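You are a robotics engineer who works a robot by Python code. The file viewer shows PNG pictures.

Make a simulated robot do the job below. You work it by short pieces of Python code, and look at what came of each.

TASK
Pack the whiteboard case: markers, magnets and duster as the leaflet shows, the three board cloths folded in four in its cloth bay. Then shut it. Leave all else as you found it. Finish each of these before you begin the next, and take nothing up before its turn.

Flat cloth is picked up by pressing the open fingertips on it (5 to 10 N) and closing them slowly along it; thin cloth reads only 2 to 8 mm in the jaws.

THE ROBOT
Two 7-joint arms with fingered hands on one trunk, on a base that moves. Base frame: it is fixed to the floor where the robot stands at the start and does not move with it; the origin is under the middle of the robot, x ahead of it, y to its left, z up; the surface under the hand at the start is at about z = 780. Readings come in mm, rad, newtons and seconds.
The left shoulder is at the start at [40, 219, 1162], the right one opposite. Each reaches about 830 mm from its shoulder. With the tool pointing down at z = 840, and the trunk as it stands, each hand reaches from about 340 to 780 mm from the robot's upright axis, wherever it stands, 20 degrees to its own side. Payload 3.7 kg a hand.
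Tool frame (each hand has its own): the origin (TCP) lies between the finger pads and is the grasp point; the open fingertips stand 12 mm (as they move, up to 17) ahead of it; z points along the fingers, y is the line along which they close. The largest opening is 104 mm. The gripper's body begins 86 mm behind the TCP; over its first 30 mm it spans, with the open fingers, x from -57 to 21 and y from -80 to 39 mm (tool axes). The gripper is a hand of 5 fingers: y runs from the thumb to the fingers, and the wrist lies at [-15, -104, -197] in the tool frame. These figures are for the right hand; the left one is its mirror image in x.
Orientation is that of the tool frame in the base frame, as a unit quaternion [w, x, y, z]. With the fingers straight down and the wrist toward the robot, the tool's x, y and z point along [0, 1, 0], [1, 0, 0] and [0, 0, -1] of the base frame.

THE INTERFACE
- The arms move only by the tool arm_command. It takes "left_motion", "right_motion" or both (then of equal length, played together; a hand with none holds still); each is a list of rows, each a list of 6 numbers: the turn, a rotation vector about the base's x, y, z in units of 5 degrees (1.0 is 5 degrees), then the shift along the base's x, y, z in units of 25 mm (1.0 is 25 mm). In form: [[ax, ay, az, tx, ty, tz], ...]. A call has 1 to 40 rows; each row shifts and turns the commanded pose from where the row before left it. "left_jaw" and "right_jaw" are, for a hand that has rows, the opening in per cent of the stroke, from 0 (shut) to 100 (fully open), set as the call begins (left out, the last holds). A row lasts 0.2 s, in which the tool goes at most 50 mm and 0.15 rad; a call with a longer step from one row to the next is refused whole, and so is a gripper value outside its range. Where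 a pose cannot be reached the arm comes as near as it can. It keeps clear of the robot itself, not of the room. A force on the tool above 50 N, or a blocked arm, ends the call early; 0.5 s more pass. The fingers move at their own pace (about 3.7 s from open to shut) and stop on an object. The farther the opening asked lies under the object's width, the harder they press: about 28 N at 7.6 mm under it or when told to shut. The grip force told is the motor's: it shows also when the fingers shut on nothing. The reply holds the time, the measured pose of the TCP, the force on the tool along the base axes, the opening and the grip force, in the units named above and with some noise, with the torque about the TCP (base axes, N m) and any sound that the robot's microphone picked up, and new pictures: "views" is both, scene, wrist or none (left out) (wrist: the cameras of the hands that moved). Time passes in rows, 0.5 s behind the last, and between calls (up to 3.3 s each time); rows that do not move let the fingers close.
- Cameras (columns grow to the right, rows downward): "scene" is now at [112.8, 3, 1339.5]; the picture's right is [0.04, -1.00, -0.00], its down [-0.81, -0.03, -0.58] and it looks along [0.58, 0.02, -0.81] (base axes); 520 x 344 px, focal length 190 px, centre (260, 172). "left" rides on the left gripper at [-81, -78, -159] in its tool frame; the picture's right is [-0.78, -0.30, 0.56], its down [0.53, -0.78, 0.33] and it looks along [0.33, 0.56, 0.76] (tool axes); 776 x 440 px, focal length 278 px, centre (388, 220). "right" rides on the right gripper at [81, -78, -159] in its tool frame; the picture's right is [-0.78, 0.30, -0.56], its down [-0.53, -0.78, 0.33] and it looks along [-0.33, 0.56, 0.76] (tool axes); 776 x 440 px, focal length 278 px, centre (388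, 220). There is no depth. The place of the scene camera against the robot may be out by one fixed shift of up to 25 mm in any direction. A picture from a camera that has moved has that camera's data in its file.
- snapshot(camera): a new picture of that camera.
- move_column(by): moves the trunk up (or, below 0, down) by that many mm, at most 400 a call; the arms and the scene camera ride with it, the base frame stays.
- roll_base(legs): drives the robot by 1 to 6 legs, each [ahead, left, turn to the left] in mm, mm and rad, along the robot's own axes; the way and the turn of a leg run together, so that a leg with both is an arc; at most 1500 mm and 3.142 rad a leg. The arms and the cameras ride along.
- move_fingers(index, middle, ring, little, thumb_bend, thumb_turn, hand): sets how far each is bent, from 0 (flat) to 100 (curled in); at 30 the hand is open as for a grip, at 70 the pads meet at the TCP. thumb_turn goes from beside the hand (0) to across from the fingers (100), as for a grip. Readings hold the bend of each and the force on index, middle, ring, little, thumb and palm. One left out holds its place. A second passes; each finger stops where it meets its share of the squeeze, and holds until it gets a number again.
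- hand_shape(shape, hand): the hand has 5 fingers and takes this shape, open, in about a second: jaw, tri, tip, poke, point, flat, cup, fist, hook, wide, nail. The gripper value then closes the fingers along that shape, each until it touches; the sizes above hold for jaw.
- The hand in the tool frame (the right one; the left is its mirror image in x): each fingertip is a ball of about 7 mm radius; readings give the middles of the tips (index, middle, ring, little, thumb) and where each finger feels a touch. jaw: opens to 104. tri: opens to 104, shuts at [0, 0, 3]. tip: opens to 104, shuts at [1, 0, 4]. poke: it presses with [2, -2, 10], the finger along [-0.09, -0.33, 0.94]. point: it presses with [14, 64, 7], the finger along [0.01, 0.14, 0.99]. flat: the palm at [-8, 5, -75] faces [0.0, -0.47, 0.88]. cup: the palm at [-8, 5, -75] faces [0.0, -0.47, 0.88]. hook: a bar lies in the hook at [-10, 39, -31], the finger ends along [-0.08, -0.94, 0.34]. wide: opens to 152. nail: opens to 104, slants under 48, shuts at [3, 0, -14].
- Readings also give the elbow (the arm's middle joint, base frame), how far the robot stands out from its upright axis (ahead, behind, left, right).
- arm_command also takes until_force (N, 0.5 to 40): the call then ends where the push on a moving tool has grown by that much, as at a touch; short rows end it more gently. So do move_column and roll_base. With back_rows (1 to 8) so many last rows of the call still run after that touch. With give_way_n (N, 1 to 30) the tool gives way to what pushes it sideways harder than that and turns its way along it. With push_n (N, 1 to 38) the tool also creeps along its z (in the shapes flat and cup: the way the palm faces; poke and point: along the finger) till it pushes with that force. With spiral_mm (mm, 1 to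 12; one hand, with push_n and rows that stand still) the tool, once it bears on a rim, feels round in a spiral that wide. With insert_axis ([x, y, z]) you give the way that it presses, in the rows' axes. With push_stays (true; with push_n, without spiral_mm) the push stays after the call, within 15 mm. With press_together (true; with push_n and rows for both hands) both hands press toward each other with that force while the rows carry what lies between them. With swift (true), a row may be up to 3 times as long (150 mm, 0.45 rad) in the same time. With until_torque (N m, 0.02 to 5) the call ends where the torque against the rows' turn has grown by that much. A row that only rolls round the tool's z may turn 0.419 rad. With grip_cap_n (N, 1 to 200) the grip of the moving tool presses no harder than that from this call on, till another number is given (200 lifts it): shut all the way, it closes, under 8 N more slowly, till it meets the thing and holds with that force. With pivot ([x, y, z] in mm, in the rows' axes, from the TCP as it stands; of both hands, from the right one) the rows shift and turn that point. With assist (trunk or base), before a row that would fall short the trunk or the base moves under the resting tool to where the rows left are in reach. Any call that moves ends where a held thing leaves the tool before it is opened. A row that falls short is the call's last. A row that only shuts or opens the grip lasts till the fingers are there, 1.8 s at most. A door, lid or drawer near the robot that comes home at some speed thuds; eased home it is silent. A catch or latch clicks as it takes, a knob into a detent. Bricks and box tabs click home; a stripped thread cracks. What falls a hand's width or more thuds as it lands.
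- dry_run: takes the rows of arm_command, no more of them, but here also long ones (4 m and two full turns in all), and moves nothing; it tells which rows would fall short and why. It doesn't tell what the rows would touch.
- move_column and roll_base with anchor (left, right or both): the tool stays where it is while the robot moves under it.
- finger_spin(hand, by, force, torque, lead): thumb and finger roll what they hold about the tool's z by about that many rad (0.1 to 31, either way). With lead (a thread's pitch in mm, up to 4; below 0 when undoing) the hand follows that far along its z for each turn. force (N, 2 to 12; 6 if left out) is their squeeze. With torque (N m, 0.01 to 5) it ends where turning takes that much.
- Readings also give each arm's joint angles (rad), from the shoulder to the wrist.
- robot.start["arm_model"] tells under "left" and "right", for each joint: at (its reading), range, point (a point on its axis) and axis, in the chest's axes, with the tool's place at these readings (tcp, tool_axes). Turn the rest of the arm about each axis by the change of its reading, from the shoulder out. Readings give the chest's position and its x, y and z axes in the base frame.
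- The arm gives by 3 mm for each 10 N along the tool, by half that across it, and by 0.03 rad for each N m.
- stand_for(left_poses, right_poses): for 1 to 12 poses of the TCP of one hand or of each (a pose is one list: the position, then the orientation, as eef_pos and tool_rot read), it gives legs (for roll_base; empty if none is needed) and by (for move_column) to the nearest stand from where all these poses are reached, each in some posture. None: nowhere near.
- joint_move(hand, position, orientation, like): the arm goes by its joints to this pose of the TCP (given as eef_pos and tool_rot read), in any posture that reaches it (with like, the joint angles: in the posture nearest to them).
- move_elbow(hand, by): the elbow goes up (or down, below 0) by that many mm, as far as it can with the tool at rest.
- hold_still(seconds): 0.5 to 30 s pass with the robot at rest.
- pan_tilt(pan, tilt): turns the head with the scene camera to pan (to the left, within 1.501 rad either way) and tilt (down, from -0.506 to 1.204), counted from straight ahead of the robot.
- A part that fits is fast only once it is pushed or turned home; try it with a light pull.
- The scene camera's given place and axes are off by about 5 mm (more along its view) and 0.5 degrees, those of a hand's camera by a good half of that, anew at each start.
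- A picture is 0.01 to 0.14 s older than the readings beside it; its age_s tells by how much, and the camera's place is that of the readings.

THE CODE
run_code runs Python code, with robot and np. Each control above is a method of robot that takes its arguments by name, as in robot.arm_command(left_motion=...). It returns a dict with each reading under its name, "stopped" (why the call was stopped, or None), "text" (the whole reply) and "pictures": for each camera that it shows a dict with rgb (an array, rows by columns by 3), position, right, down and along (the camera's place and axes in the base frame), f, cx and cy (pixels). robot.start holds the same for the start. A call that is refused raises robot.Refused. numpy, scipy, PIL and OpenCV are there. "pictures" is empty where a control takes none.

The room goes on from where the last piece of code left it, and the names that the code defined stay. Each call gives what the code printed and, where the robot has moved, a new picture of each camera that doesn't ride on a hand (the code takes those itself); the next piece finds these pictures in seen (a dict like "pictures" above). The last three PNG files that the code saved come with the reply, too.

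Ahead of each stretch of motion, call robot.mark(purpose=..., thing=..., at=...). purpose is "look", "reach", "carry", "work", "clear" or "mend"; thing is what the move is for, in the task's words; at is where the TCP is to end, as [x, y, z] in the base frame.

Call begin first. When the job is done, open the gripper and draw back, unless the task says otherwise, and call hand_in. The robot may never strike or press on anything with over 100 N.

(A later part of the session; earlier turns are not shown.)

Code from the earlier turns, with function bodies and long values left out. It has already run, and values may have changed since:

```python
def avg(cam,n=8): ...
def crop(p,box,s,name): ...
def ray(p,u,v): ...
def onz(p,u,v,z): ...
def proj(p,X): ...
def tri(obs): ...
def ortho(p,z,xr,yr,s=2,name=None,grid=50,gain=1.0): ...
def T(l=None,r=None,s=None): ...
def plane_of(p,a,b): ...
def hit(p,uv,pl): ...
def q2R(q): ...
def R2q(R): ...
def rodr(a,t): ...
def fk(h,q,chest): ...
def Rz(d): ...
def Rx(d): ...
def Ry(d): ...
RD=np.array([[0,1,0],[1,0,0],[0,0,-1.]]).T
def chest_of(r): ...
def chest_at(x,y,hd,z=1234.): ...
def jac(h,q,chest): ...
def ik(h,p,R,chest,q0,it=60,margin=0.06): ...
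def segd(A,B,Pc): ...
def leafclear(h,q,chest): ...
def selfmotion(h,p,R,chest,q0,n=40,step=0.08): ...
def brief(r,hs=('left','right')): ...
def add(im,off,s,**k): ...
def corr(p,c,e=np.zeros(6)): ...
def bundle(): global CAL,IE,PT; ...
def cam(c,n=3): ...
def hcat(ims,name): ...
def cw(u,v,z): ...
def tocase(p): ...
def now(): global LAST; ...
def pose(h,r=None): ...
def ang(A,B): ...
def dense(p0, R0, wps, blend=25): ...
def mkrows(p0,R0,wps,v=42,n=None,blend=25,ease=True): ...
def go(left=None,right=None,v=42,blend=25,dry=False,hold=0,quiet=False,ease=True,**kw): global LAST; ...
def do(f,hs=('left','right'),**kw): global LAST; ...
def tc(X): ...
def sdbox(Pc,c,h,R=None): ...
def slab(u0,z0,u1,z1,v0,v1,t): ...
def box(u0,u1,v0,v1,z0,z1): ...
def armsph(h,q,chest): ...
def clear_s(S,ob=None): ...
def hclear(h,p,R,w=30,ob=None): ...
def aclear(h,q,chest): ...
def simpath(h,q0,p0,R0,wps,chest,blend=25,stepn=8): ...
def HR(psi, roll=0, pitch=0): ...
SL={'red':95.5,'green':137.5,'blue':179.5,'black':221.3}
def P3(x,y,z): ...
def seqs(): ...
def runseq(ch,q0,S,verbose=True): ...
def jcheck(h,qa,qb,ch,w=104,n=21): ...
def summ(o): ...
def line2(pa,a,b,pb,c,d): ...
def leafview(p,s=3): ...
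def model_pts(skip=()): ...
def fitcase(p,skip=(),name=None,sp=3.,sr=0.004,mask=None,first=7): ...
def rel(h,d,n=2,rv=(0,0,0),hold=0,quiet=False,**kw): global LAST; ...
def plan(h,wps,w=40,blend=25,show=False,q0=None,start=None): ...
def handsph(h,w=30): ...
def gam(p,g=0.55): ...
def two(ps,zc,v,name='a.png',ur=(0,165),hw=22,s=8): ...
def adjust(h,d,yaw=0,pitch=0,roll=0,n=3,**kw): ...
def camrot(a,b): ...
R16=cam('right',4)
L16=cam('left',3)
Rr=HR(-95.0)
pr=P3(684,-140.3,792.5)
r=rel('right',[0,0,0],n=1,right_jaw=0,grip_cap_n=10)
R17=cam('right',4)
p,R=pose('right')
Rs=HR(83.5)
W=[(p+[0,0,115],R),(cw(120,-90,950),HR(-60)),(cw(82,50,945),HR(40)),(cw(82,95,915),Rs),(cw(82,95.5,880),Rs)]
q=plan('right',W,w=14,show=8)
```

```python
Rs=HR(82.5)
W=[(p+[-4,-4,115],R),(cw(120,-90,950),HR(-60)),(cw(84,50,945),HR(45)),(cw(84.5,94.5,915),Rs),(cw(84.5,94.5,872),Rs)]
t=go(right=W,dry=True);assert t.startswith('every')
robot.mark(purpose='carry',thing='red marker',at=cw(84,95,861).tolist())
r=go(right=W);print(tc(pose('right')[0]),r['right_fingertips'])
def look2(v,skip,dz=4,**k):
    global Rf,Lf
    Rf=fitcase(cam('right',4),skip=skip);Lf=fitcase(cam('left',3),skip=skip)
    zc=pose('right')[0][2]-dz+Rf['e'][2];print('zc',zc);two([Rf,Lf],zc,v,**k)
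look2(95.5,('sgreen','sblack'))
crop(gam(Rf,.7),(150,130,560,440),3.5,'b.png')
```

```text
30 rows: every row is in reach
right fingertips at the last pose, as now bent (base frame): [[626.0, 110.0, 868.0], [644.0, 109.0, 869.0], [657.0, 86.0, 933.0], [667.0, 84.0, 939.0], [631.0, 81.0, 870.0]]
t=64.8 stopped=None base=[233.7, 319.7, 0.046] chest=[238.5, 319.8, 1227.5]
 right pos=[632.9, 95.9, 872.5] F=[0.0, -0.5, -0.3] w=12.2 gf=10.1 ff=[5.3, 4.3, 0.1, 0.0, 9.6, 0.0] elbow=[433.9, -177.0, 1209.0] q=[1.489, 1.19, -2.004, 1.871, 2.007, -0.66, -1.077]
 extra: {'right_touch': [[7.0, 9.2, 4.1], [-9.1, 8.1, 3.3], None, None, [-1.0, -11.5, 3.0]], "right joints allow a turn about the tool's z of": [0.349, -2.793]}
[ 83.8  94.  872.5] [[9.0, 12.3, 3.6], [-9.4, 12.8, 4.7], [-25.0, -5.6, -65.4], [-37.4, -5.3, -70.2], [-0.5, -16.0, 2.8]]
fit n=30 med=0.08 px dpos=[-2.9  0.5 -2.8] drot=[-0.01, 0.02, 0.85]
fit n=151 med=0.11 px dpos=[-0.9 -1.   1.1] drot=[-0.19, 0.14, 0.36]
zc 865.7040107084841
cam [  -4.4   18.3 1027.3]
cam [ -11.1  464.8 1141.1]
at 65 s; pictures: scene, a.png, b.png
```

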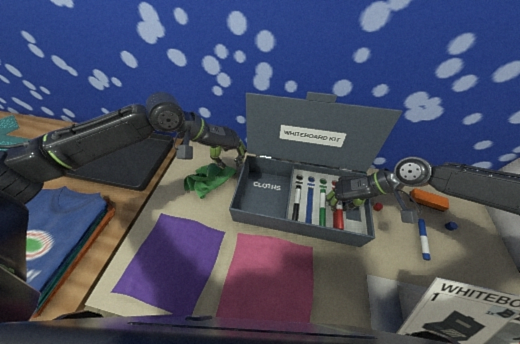

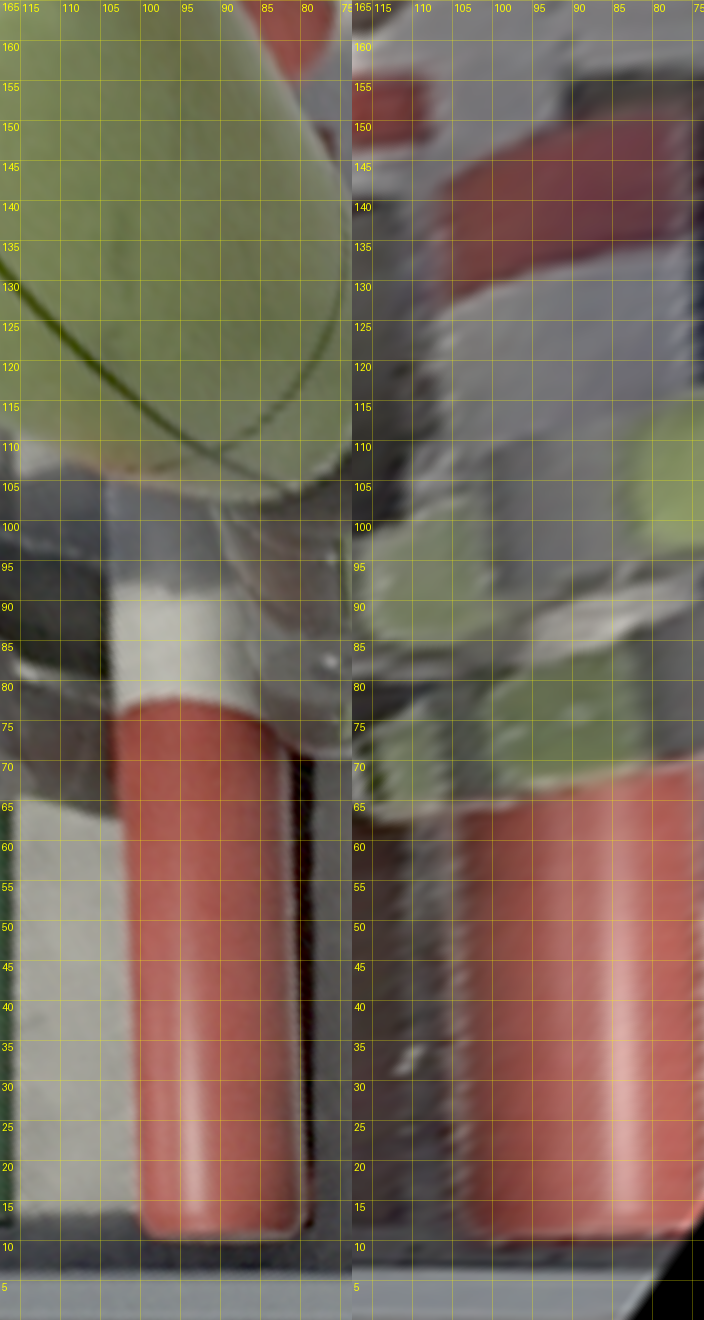

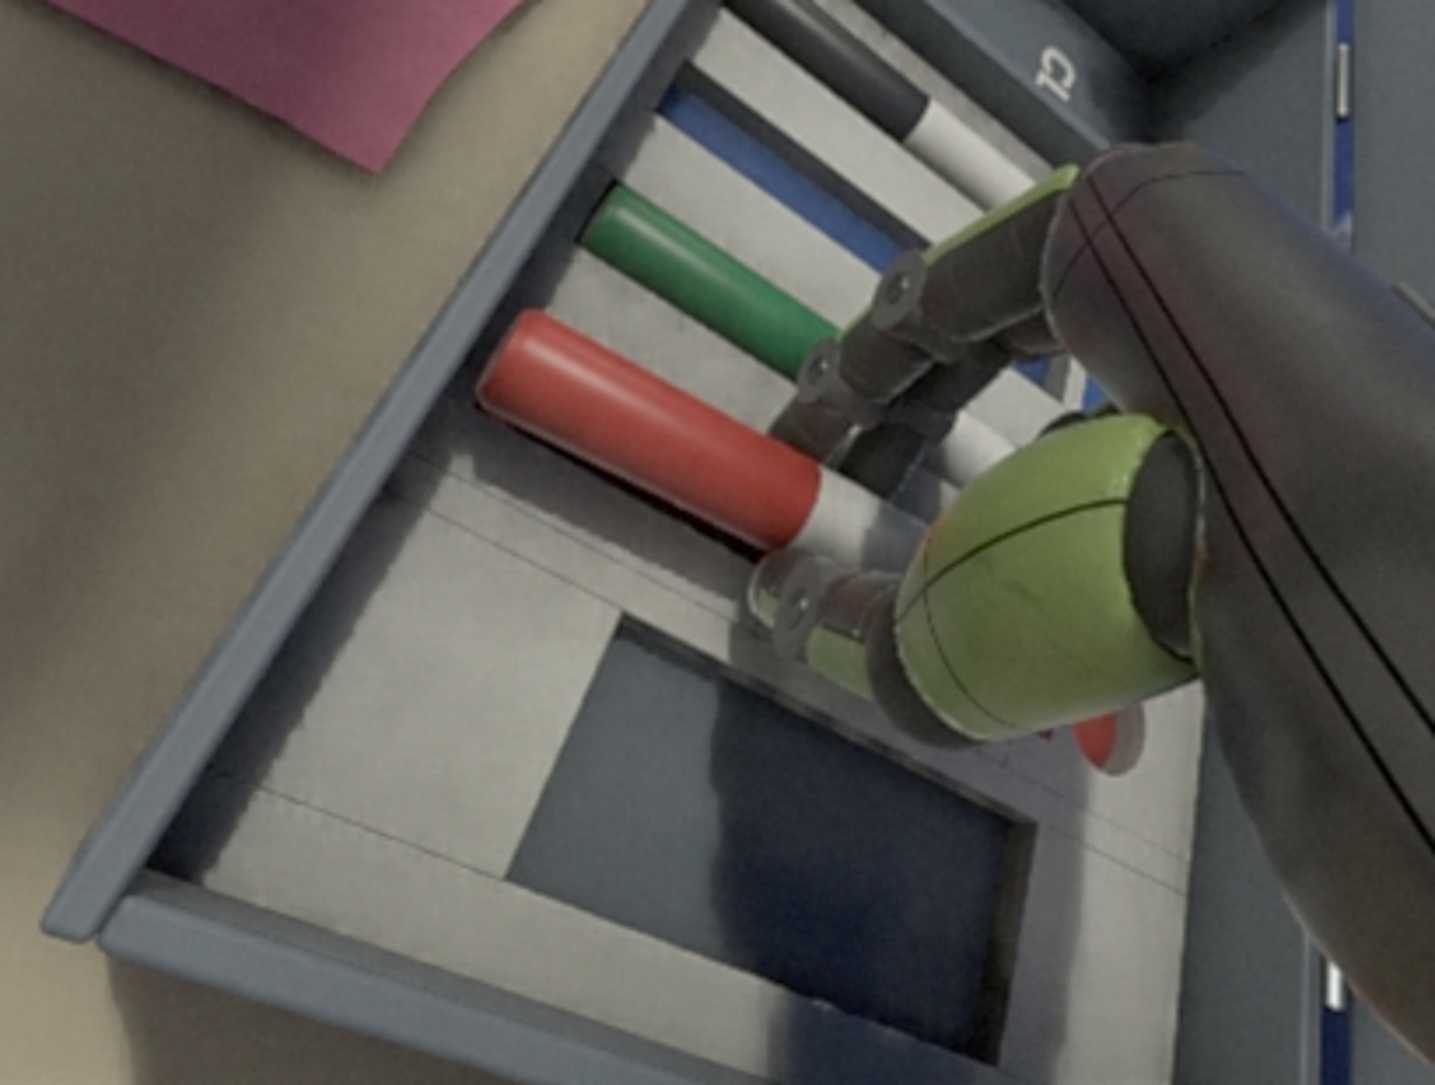

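```python
r=adjust('right',[3.1,3.1,-10],yaw=-2.2,pitch=0.5,n=3,until_force=3);print(tc(pose('right')[0]),r['right_fingertips'])
look2(95.5,('sgreen','sblack'),dz=3)
```

```text
t=65.8 stopped=None base=[233.7, 319.7, 0.046] chest=[238.4, 319.7, 1227.5]
 right pos=[636.1, 98.2, 862.3] F=[0.3, -0.5, -0.2] w=12.2 gf=10.1 ff=[5.3, 4.3, 0.0, 0.1, 9.6, 0.0] elbow=[438.9, -174.0, 1204.9] q=[1.464, 1.168, -2.007, 1.848, 2.0, -0.627, -1.045]
 extra: {'right_touch': [[8.5, 8.3, 3.7], [-8.8, 7.8, 3.3], None, None, [0.4, -11.2, 2.9]], "right joints allow a turn about the tool's z of": [0.175, -2.793]}
[ 86.7  96.6 862.3] [[9.0, 12.3, 3.6], [-9.4, 12.8, 4.7], [-25.0, -5.6, -65.4], [-37.4, -5.3, -70.2], [-0.5, -16.0, 2.8]]
fit n=35 med=0.17 px dpos=[-2.6  6.1 -9.3] drot=[-0.01, -0.7, -0.01]
fit n=155 med=0.11 px dpos=[-1.3 -0.8  1.6] drot=[-0.16, 0.12, 0.36]
zc 850.0393370458578
cam [  -2.5   29.8 1011.5]
cam [ -11.5  464.9 1141.5]
at 66 s; pictures: scene, a.png
```

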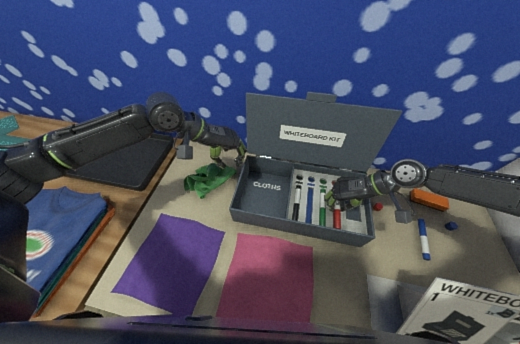

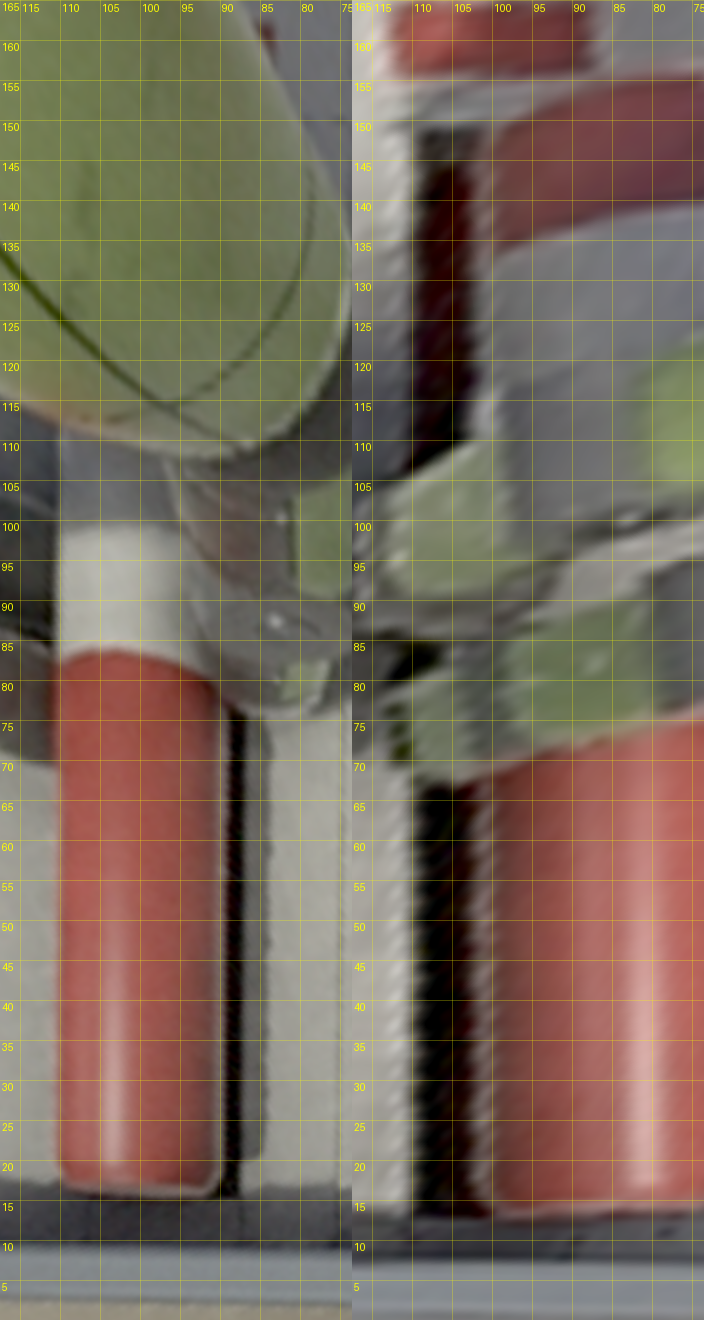

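```python
r=rel('right',[0,0,-1.5],n=1,right_jaw=23,hold=2)
L18=cam('left',3);crop(gam(L18,0.7),(400,0,620,200),5,'b.png')
crop(gam(cam('right',3),.7),(200,170,540,400),3.5,'a.png')
p,R=pose('right');Rb=HR(-103.4);pb=P3(587,-192.5,793)
W=[(p+[0,0,65],R),(cw(85,20,950),HR(25)),(cw(85,-110,945),HR(-55)),(pb+[5,0,105],Rb),(pb+[0,0,60],Rb)]
q=plan('right',W,w=23,show=8)
plan('right',[(pb,Rb)],q0=q,start=W[-1])
```

```text
t=66.7 stopped=None base=[233.7, 319.7, 0.046] chest=[238.3, 319.8, 1227.5]
 right pos=[636.3, 99.0, 861.3] F=[0.0, -0.7, 0.3] w=20.3 gf=0.0 ff=[0.2, 0.0, 0.0, 0.1, 0.1, 0.0] elbow=[440.1, -173.9, 1204.1] q=[1.463, 1.166, -2.007, 1.848, 2.0, -0.621, -1.045]
 extra: {'left_mean force': [0.02, 0.12, -0.12], 'right_mean force': [0.12, -0.69, 0.18], "right joints allow a turn about the tool's z of": [0.175, -2.793]}
right fail 0 arm (71.8, 'leaf', 17) hand (47.3, 'rwall', 11) @0/118 lim 0.17 j4 jump 0.05 min|q6| 0.62 q [1.54, 1.37, -2.15, 1.83, 0.95, -1.49, 2.52] elbow [ 381. -200. 1215.]
    [636.  99. 861.] [1.46, 1.16, -2.0, 1.84, 2.01, -0.62, -1.06] (90.0, 'leaf', 7) (47.3, 'rwall', 11)
    [636.  95. 926.] [1.61, 1.25, -1.98, 1.95, 1.97, -0.74, -0.89] (106.7, 'leaf', 7) (75.9, 'rwall', 13)
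    [633.  76. 933.] [1.66, 1.36, -2.02, 2.04, 1.78, -0.67, -0.58] (108.2, 'leaf', 7) (66.2, 'rwall', 13)
    [631.  57. 939.] [1.69, 1.46, -2.03, 2.13, 1.53, -0.64, -0.21] (101.6, 'leaf', 12) (60.3, 'rwall', 13)
    [628.  37. 945.] [1.7, 1.54, -2.03, 2.2, 1.27, -0.67, 0.17] (94.1, 'leaf', 13) (59.4, 'rwall', 13)
    [625.  17. 950.] [1.71, 1.6, -2.02, 2.27, 1.04, -0.74, 0.53] (89.4, 'leaf', 13) (61.5, 'rwall', 13)
    [623.  -5. 949.] [1.71, 1.63, -2.04, 2.31, 0.86, -0.84, 0.84] (80.6, 'leaf', 17) (60.2, 'rwall', 18)
    [620. -27. 948.] [1.71, 1.65, -2.05, 2.33, 0.74, -0.97, 1.11] (73.8, 'leaf', 17) (62.8, 'rwall', 18)
    [618. -50. 947.] [1.71, 1.64, -2.06, 2.34, 0.67, -1.11, 1.35] (71.8, 'leaf', 17) (74.8, 'rwall', 18)
    [615. -72. 946.] [1.72, 1.62, -2.06, 2.32, 0.66, -1.26, 1.56] (74.5, 'leaf', 17) (86.2, 'rwall', 13)
    [612. -95. 945.] [1.72, 1.58, -2.06, 2.29, 0.68, -1.39, 1.76] (81.9, 'leaf', 17) (100.0, 'rwall', 13)
    [ 608. -118.  939.] [1.71, 1.55, -2.07, 2.22, 0.73, -1.5, 1.95] (88.1, 'leaf', 13) (113.8, 'rwall', 13)
    [ 603. -143.  925.] [1.69, 1.51, -2.08, 2.13, 0.79, -1.56, 2.13] (87.8, 'leaf', 13) (111.5, 'lid', 24)
    [ 598. -168.  912.] [1.67, 1.47, -2.09, 2.02, 0.87, -1.59, 2.29] (89.2, 'leaf', 12) (106.4, 'lid', 24)
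    [ 592. -190.  893.] [1.63, 1.42, -2.1, 1.88, 0.98, -1.6, 2.45] (89.6, 'leaf', 12) (123.6, 'lid', 24)
right fail 0 arm (60.9, 'leaf', 11) hand (105.7, 'rwall', 0) @6/8 lim 0.37 j3 jump 0.03 min|q6| 1.33 q [1.4, 1.25, -2.2, 1.69, 0.94, -1.33, 2.62] elbow [ 413. -187. 1197.]
at 67 s; pictures: scene, b.png, a.png
```

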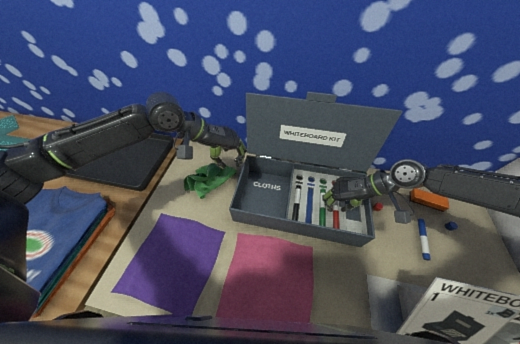

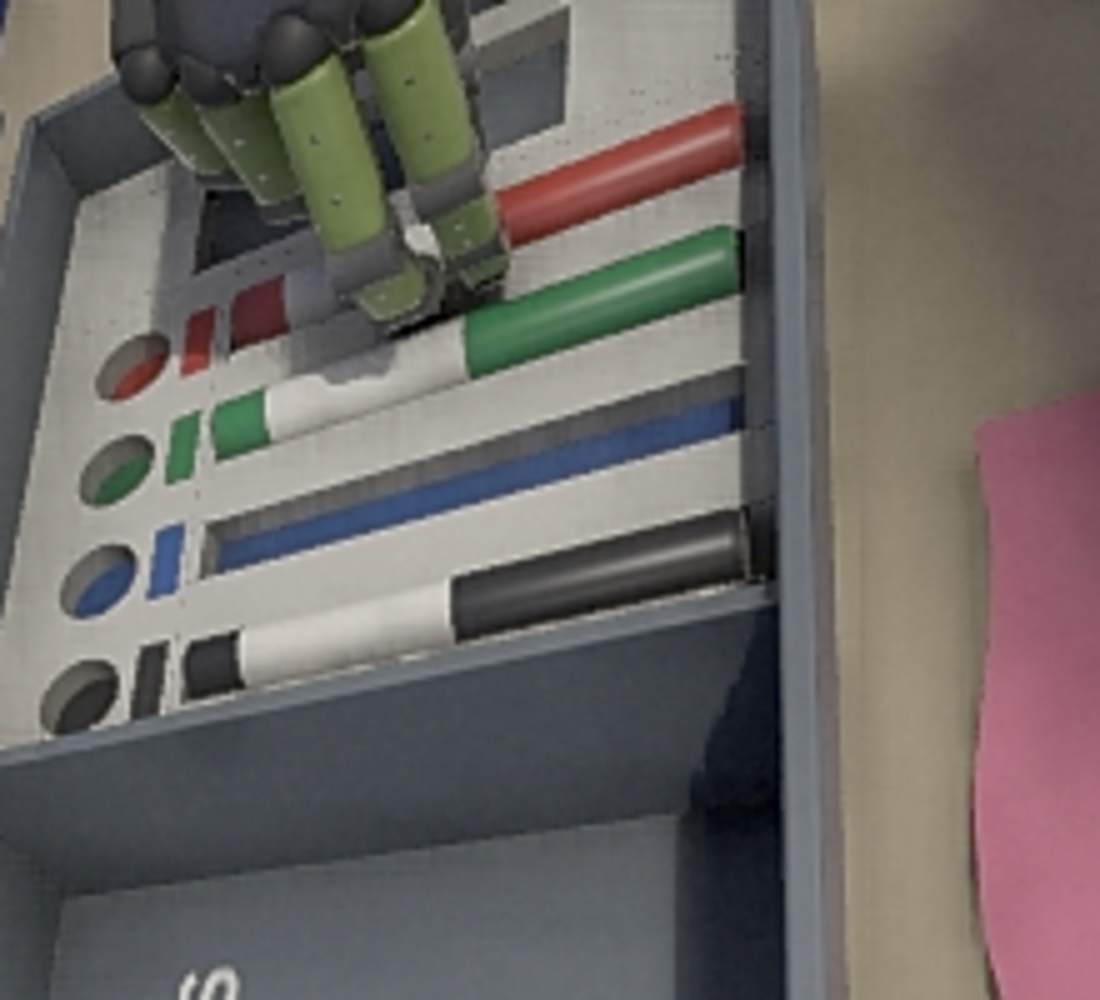

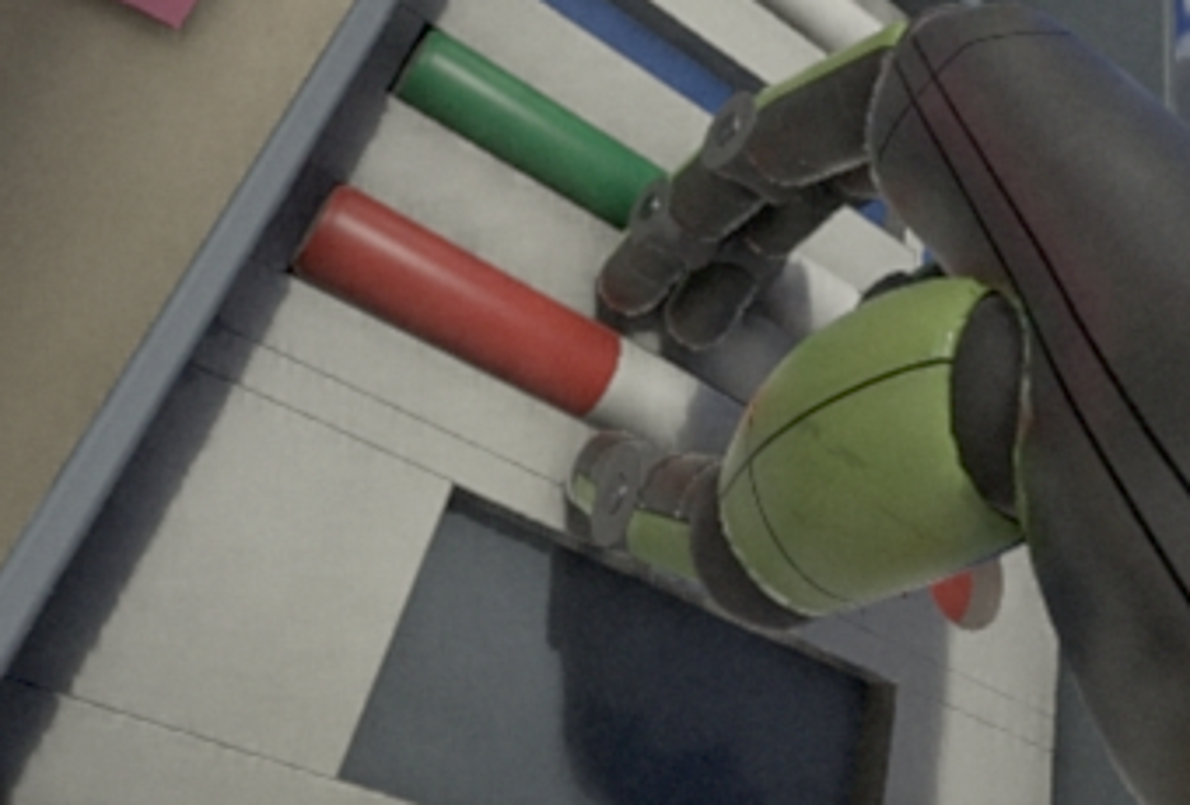

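```python
t=go(right=W,dry=True);assert t.startswith('every')
robot.mark(purpose='reach',thing='blue marker',at=pb.tolist())
r=go(right=W)
R19=cam('right',4);crop(gam(R19,0.75),(0,0,776,440),2,'a.png')
ortho(gam(R19),790,(510,670),(-240,-150),6,'c.png',grid=10)
L19=cam('left',3);crop(gam(L19,0.7),(400,0,620,200),5,'b.png')
```

```text
30 rows: every row is in reach
right fingertips at the last pose, as now bent (base frame): [[591.0, -211.0, 848.0], [573.0, -209.0, 849.0], [564.0, -182.0, 918.0], [552.0, -179.0, 924.0], [591.0, -172.0, 850.0]]
t=73.1 stopped=None base=[233.7, 319.7, 0.046] chest=[238.0, 319.1, 1227.9]
 right pos=[586.3, -192.6, 851.9] F=[0.3, -0.6, -0.2] w=22.0 gf=0.1 ff=[0.1, 0.0, 0.0, 0.1, 0.0, 0.1] elbow=[379.0, -200.0, 1214.0] q=[1.525, 1.375, -2.131, 1.833, 0.949, -1.496, 2.513]
 extra: {"right joints allow a turn about the tool's z of": [0.873, -1.571]}
at 73 s; pictures: scene, a.png, c.png, b.png
```

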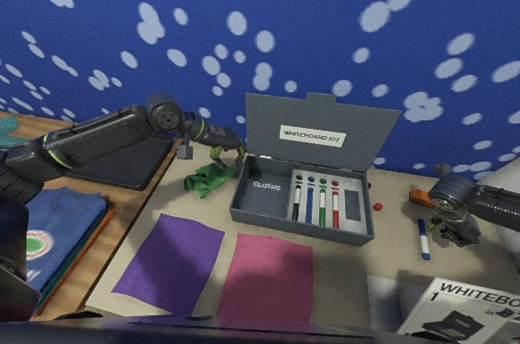

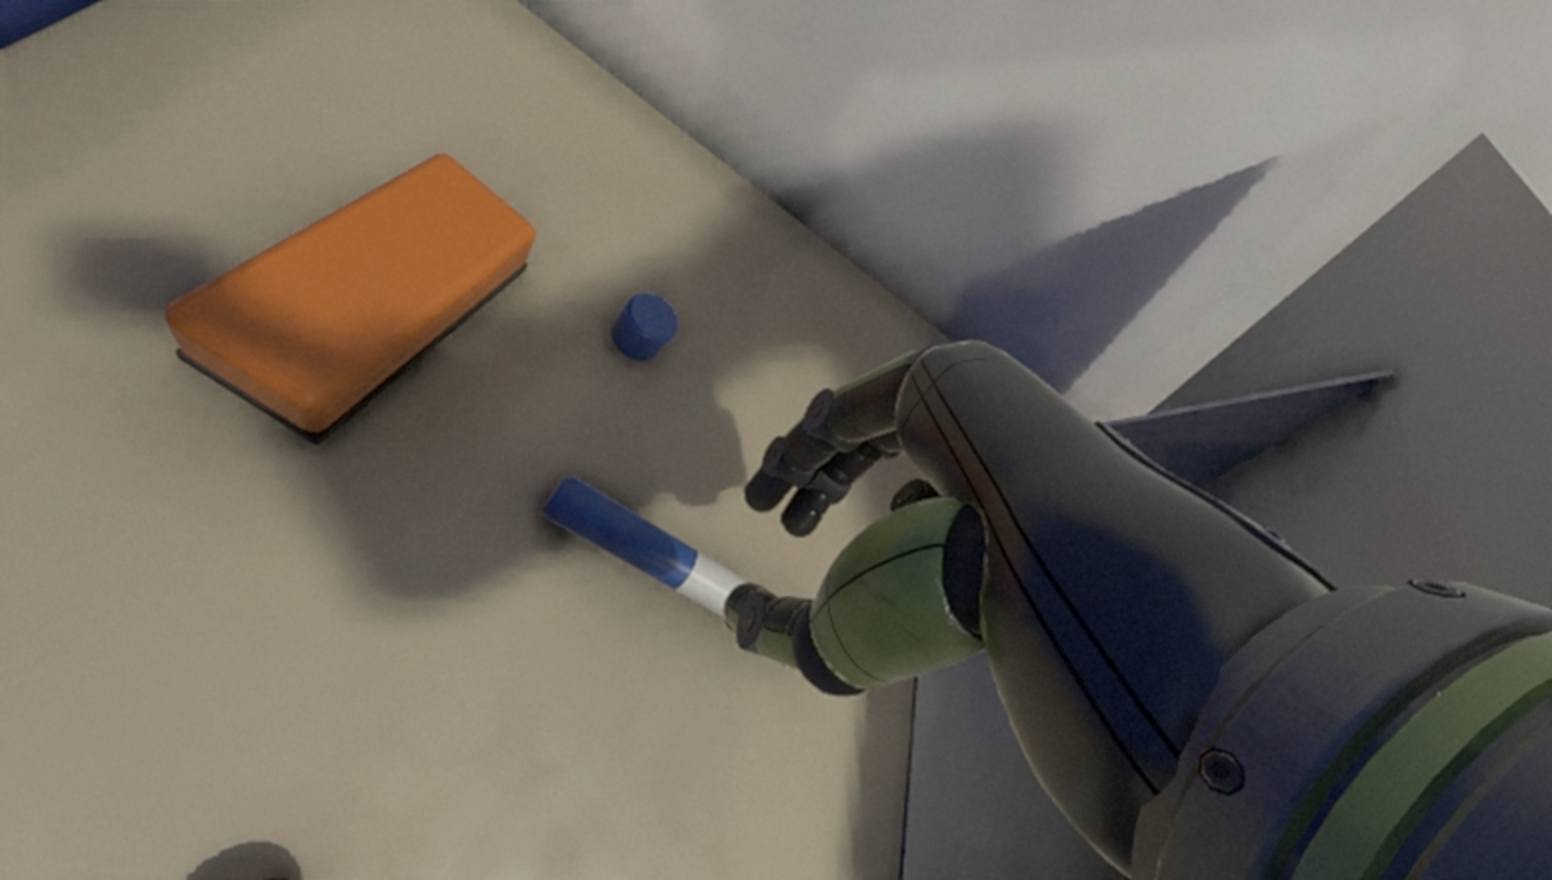

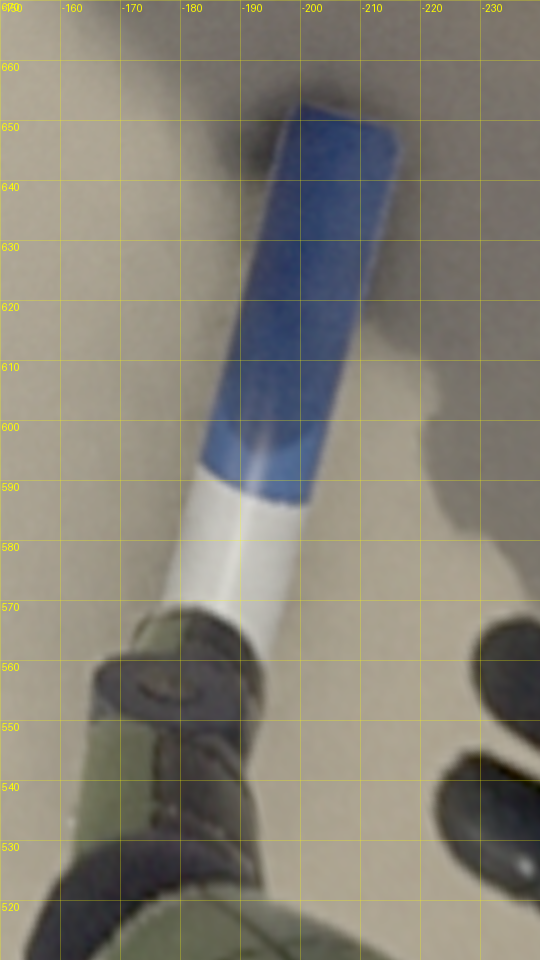

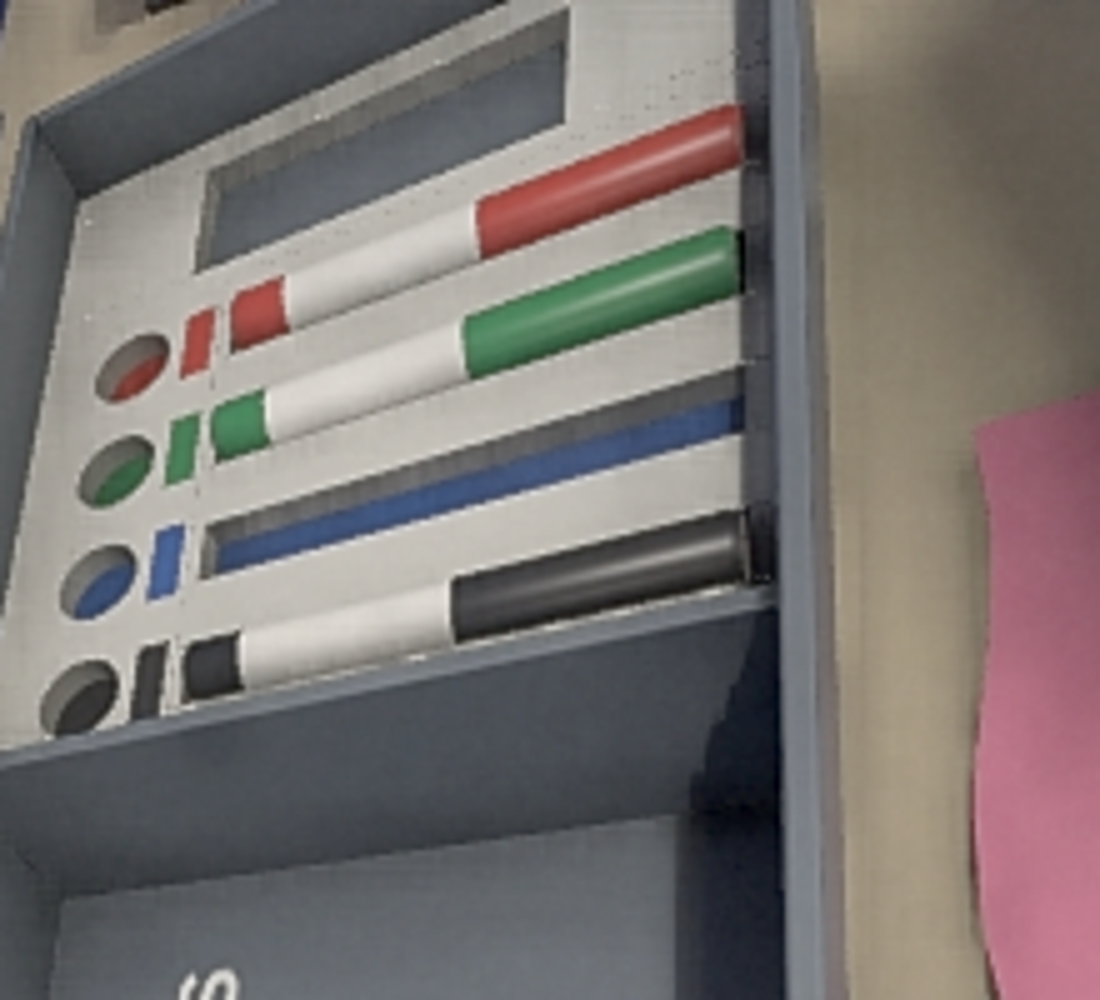

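```python
Rb=HR(-104.0);pb=P3(585,-191.5,792.5)
r=go(right=[(pb+[0,0,12],Rb)],right_jaw=30,v=25,quiet=True)
r=go(right=[(pb,Rb)],v=5,until_force=3,ease=False)
r=rel('right',[0,0,0],n=1,right_jaw=0,grip_cap_n=10);print(r['right_fingertips'])
assert 9<r['right_grip_width']<17
p,R=pose('right');Rs=HR(81.0)
W=[(p+[3,0,115],R),(cw(85,-80,950),HR(-55)),(cw(86,90,945),HR(45)),(cw(86.5,180.3,915),Rs),(cw(86.5,180.3,872),Rs)]
q=plan('right',W,w=14)
t=go(right=W,dry=True);assert t.startswith('every')
robot.mark(purpose='carry',thing='blue marker',at=cw(86,180,861).tolist())
r=go(right=W);print(tc(pose('right')[0]),r['right_fingertips'])
ER=np.array([-2.6,0.7,-2.5,0,0.001,0.017])
def fit2(c,e0,skip,**k):
    p=cam(c,4);q=fitcase(corr(p,np.zeros(6),e0),skip=skip,first=3,sp=1.5,sr=0.003,**k);q['e']=q['e']+e0;return q
EL=np.array([-1.1,-0.9,1.3,-0.003,0.0023,0.0063])
def look2(v,skip,dz=3.5,**k):
    global Rf,Lf
    Rf=fit2('right',ER,skip);Lf=fit2('left',EL,skip)
    zc=pose('right')[0][2]-dz+Rf['e'][2];print('zc',zc);two([Rf,Lf],zc,v,**k)
look2(179.5,('sgreen','sblack','sred'))
```

```text
t=75.7 stopped=stopped in row 3 (right hand): the force on the tool changed by as much as was asked; the commanded pose now lies on the row's line, as far along as the tool got base=[233.7, 319.7, 0.046] chest=[237.9, 319.4, 1227.2]
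 right pos=[585.2, -191.2, 793.1] F=[0.0, -0.8, 0.9] w=30.8 gf=0.0 ff=[0.0, 0.0, 0.0, 0.0, 1.0, 0.0] elbow=[407.0, -187.9, 1192.0] q=[1.342, 1.265, -2.117, 1.709, 0.925, -1.365, 2.625]
 extra: {'right_touch': [None, None, None, None, [4.7, -26.7, 12.1]], "right joints allow a turn about the tool's z of": [0.873, -1.745], 'stopped in row 3 (right hand)': "the force on the tool changed by as much as was asked; the commanded pose now lies on the row's line, as far along as the tool got"}
t=77.4 stopped=None base=[233.7, 319.7, 0.046] chest=[237.9, 319.4, 1227.2]
 right pos=[585.2, -191.4, 793.0] F=[0.0, -1.0, 0.8] w=11.2 gf=9.7 ff=[5.1, 5.2, 0.0, 0.0, 10.0, 0.0] elbow=[407.0, -187.9, 1192.0] q=[1.342, 1.265, -2.117, 1.709, 0.923, -1.365, 2.625]
 extra: {'left_mean force': [0.21, 0.18, -0.18], 'right_mean force': [0.1, -0.67, 0.59], 'right_touch': [[8.0, 8.3, 4.6], [-8.0, 6.9, 4.3], None, None, [-0.1, -11.2, 3.2]], "right joints allow a turn about the tool's z of": [0.873, -1.745]}
[[7.3, 12.1, 3.8], [-10.0, 12.3, 4.0], [-24.4, -6.9, -60.7], [-35.5, -6.9, -66.6], [-0.3, -16.2, 2.6]]
right fail 0 arm (56.3, 'leaf', 11) hand (37.6, 'div', 16) @123/124 lim 0.14 j4 jump 0.05 min|q6| 0.55 q [1.48, 0.96, -2.0, 1.88, 1.8, -0.55, -0.7] elbow [ 492. -137. 1202.]
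31 rows: every row is in reach
right fingertips at the last pose, as now bent (base frame): [[640.0, 195.0, 868.0], [657.0, 192.0, 868.0], [670.0, 171.0, 933.0], [681.0, 170.0, 939.0], [644.0, 166.0, 869.0]]
t=84.1 stopped=None base=[233.7, 319.7, 0.046] chest=[238.8, 320.1, 1226.7]
 right pos=[645.7, 182.6, 871.8] F=[0.2, -0.6, -0.2] w=12.2 gf=9.7 ff=[4.7, 5.1, 0.1, 0.0, 9.9, 0.0] elbow=[492.3, -138.2, 1202.9] q=[1.492, 0.967, -2.007, 1.892, 1.805, -0.545, -0.702]
 extra: {'right_touch': [[8.7, 7.4, 3.8], [-7.5, 6.6, 4.4], None, None, [0.5, -11.3, 3.4]], "right joints allow a turn about the tool's z of": [0.175, -2.793]}
[ 86.7 181.6 871.8] [[9.0, 11.7, 3.7], [-8.2, 11.9, 4.4], [-25.3, -4.7, -64.7], [-36.8, -4.8, -69.8], [-0.3, -16.2, 2.6]]
fit n=2 med=0.09 px dpos=[-0.2 -1.  -0.3] drot=[-0.03, 0.02, -0.03]
fit n=110 med=0.11 px dpos=[-0.  -0.   0.2] drot=[-0.0, 0.01, -0.01]
zc 865.5043627873831
cam [  -2.1  105.9 1026.3]
cam [ -11.6  465.1 1141.4]
at 84 s; pictures: scene, a.png
```

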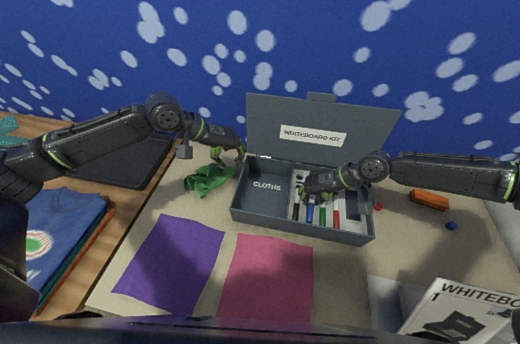

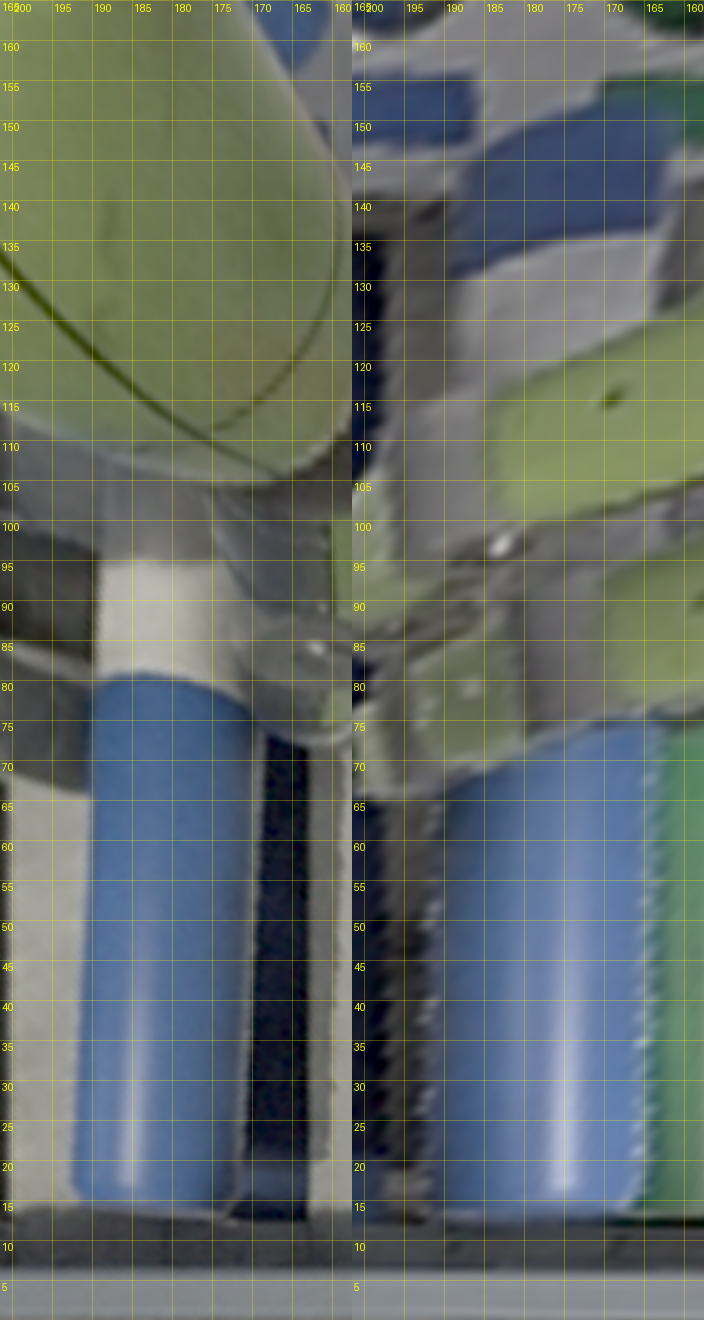

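```python
r=adjust('right',[0.6,0.7,-10.5],yaw=1.9,n=3,until_force=3);print(tc(pose('right')[0]),r['right_fingertips'])
Lf=fit2('left',EL,('sgreen','sblack','sred','sblue'));Rf=corr(cam('right',3),np.zeros(6),ER)
two([Rf,Lf],856.3,179.5)
```

```text
t=85.2 stopped=None base=[233.7, 319.7, 0.046] chest=[238.8, 320.1, 1226.7]
 right pos=[646.8, 182.4, 861.7] F=[0.2, -0.7, -0.4] w=11.2 gf=10.3 ff=[4.4, 5.5, 0.0, 0.0, 9.9, 0.0] elbow=[495.9, -134.1, 1197.0] q=[1.461, 0.949, -1.995, 1.857, 1.827, -0.555, -0.763]
 extra: {'right_touch': [[9.3, 7.0, 4.5], [-7.6, 7.1, 4.0], None, None, [0.5, -11.4, 3.0]], "right joints allow a turn about the tool's z of": [0.175, -2.793]}
[ 87.8 181.5 861.7] [[9.0, 11.7, 3.7], [-8.2, 11.9, 4.4], [-25.3, -4.7, -64.7], [-36.8, -4.8, -69.8], [-0.3, -16.2, 2.6]]
fit n=93 med=0.12 px dpos=[-0.1  0.2  0.2] drot=[-0.02, -0.0, -0.02]
cam [   1.4  105.4 1017.1]
cam [ -11.5  465.3 1141.3]
at 85 s; pictures: scene, a.png
```

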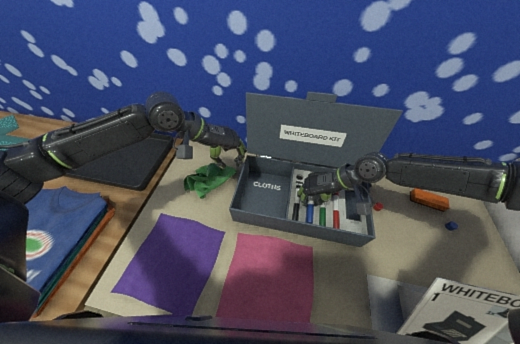

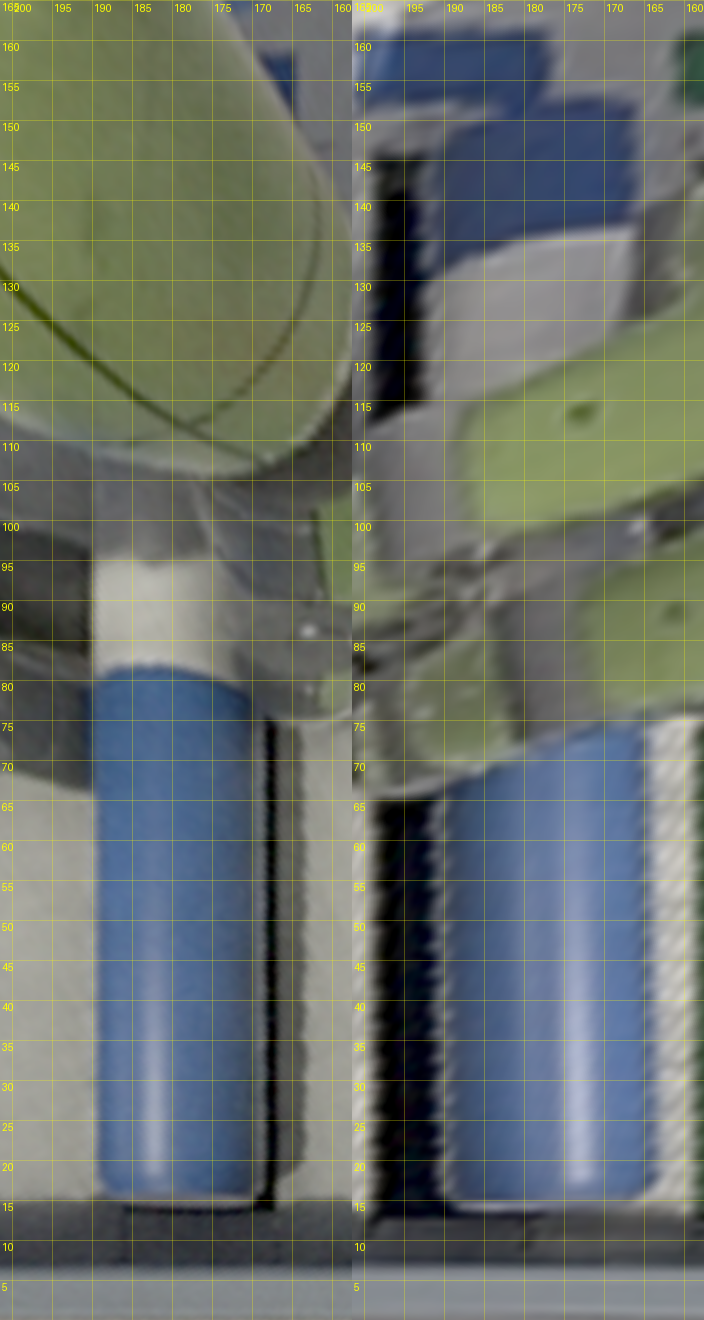

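```python
r=rel('right',[0,0,-1.0],n=1,right_jaw=23,hold=2)
crop(gam(cam('right',3),.7),(200,170,540,400),3.5,'a.png')
_hs2=handsph
def handsph(h,w=30):
    S=_hs2('right',w);S[16,:]=(8,14+w*0.42,-11,8.3);S[17,:]=(-8,20+w*0.42,-11,8.3)
    S=np.vstack([S,(S[14]+S[16])/2,(S[15]+S[17])/2,(S[11]+S[12])/2,(S[12]+S[13])/2])
    if h=='left':S[:,0]*=-1
    return S
def MR(psi,p=8,b=7): return Rz(psi)@Rx(b)@Ry(-p)@RD
MAG={'red':tc(PT['mr'])[:2],'black':tc(PT['mk'])[:2],'green':tc(PT['mg'])[:2],'blue':tc([631,-303,790])[:2]}
def tcp_for(c,R,hc): return np.array([c[0],c[1],hc])-R@np.array([0,-1.0,3.7])
for (p_,b_) in[(8,7),(11,7),(8,10)]:
  print('lean',p_,b_)
  for k in('black','green'):
    print(k,[(ps,hclear('right',tcp_for(cw(*MAG[k],0),MR(ps,p_,b_),794),MR(ps,p_,b_),32)) for ps in(5,-6,-15,-25)])
  for k in('black','red'):
    print('well',k,[(ps,hclear('right',tcp_for(cw(185.5,SL[k],0),MR(ps,p_,b_),857.5),MR(ps,p_,b_),25)) for ps in(-25,-35,-45,-55)])
```

```text
t=86.3 stopped=None base=[233.7, 319.7, 0.046] chest=[238.8, 320.2, 1226.7]
 right pos=[646.9, 182.5, 860.6] F=[0.0, -0.9, 1.1] w=30.4 gf=4.9 ff=[0.0, 0.0, 0.0, 0.0, 0.9, 0.1] elbow=[496.0, -134.1, 1195.9] q=[1.457, 0.948, -1.995, 1.855, 1.827, -0.553, -0.763]
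 extra: {'left_mean force': [0.16, 0.17, -0.12], 'right_mean force': [0.12, -0.85, 1.01], 'right_touch': [None, None, None, None, [2.9, -25.5, 12.0]], "right joints allow a turn about the tool's z of": [0.175, -2.793]}
lean 8 7
black [(5, (27.7, 'lid', 7)), (-6, (27.6, 'rwall', 10)), (-15, (20.1, 'rwall', 10)), (-25, (11.9, 'rwall', 10))]
green [(5, (2.2, 'wallB', 15)), (-6, (4.0, 'wallB', 15)), (-15, (6.6, 'wallB', 15)), (-25, (6.1, 'rwall', 10))]
well black [(-25, (-0.1, 'back', 27)), (-35, (2.1, 'back', 16)), (-45, (2.1, 'div', 29)), (-55, (-0.8, 'div', 29))]
well red [(-25, (-0.1, 'back', 27)), (-35, (2.1, 'back', 16)), (-45, (3.5, 'back', 16)), (-55, (5.5, 'back', 16))]
lean 11 7
black [(5, (27.2, 'lid', 7)), (-6, (27.3, 'rwall', 10)), (-15, (19.3, 'rwall', 10)), (-25, (10.5, 'rwall', 10))]
green [(5, (4.3, 'wallB', 15)), (-6, (6.2, 'wallB', 15)), (-15, (8.8, 'wallB', 15)), (-25, (3.0, 'back', 10))]
well black [(-25, (1.8, 'back', 17)), (-35, (3.0, 'back', 16)), (-45, (1.5, 'div', 12)), (-55, (-1.1, 'div', 29))]
well red [(-25, (1.8, 'back', 17)), (-35, (3.0, 'back', 16)), (-45, (4.3, 'back', 16)), (-55, (6.3, 'back', 16))]
lean 8 10
black [(5, (31.8, 'lid', 7)), (-6, (31.2, 'rwall', 10)), (-15, (23.7, 'rwall', 10)), (-25, (15.4, 'rwall', 10))]
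green [(5, (1.8, 'wallB', 15)), (-6, (4.0, 'wallB', 15)), (-15, (6.9, 'wallB', 15)), (-25, (8.3, 'rwall', 10))]
well black [(-25, (-0.3, 'back', 27)), (-35, (2.5, 'back', 16)), (-45, (2.3, 'div', 29)), (-55, (-0.6, 'div', 29))]
well red [(-25, (-0.3, 'back', 27)), (-35, (2.5, 'back', 16)), (-45, (4.1, 'back', 16)), (-55, (6.3, 'back', 16))]
at 86 s; pictures: scene, a.png
```

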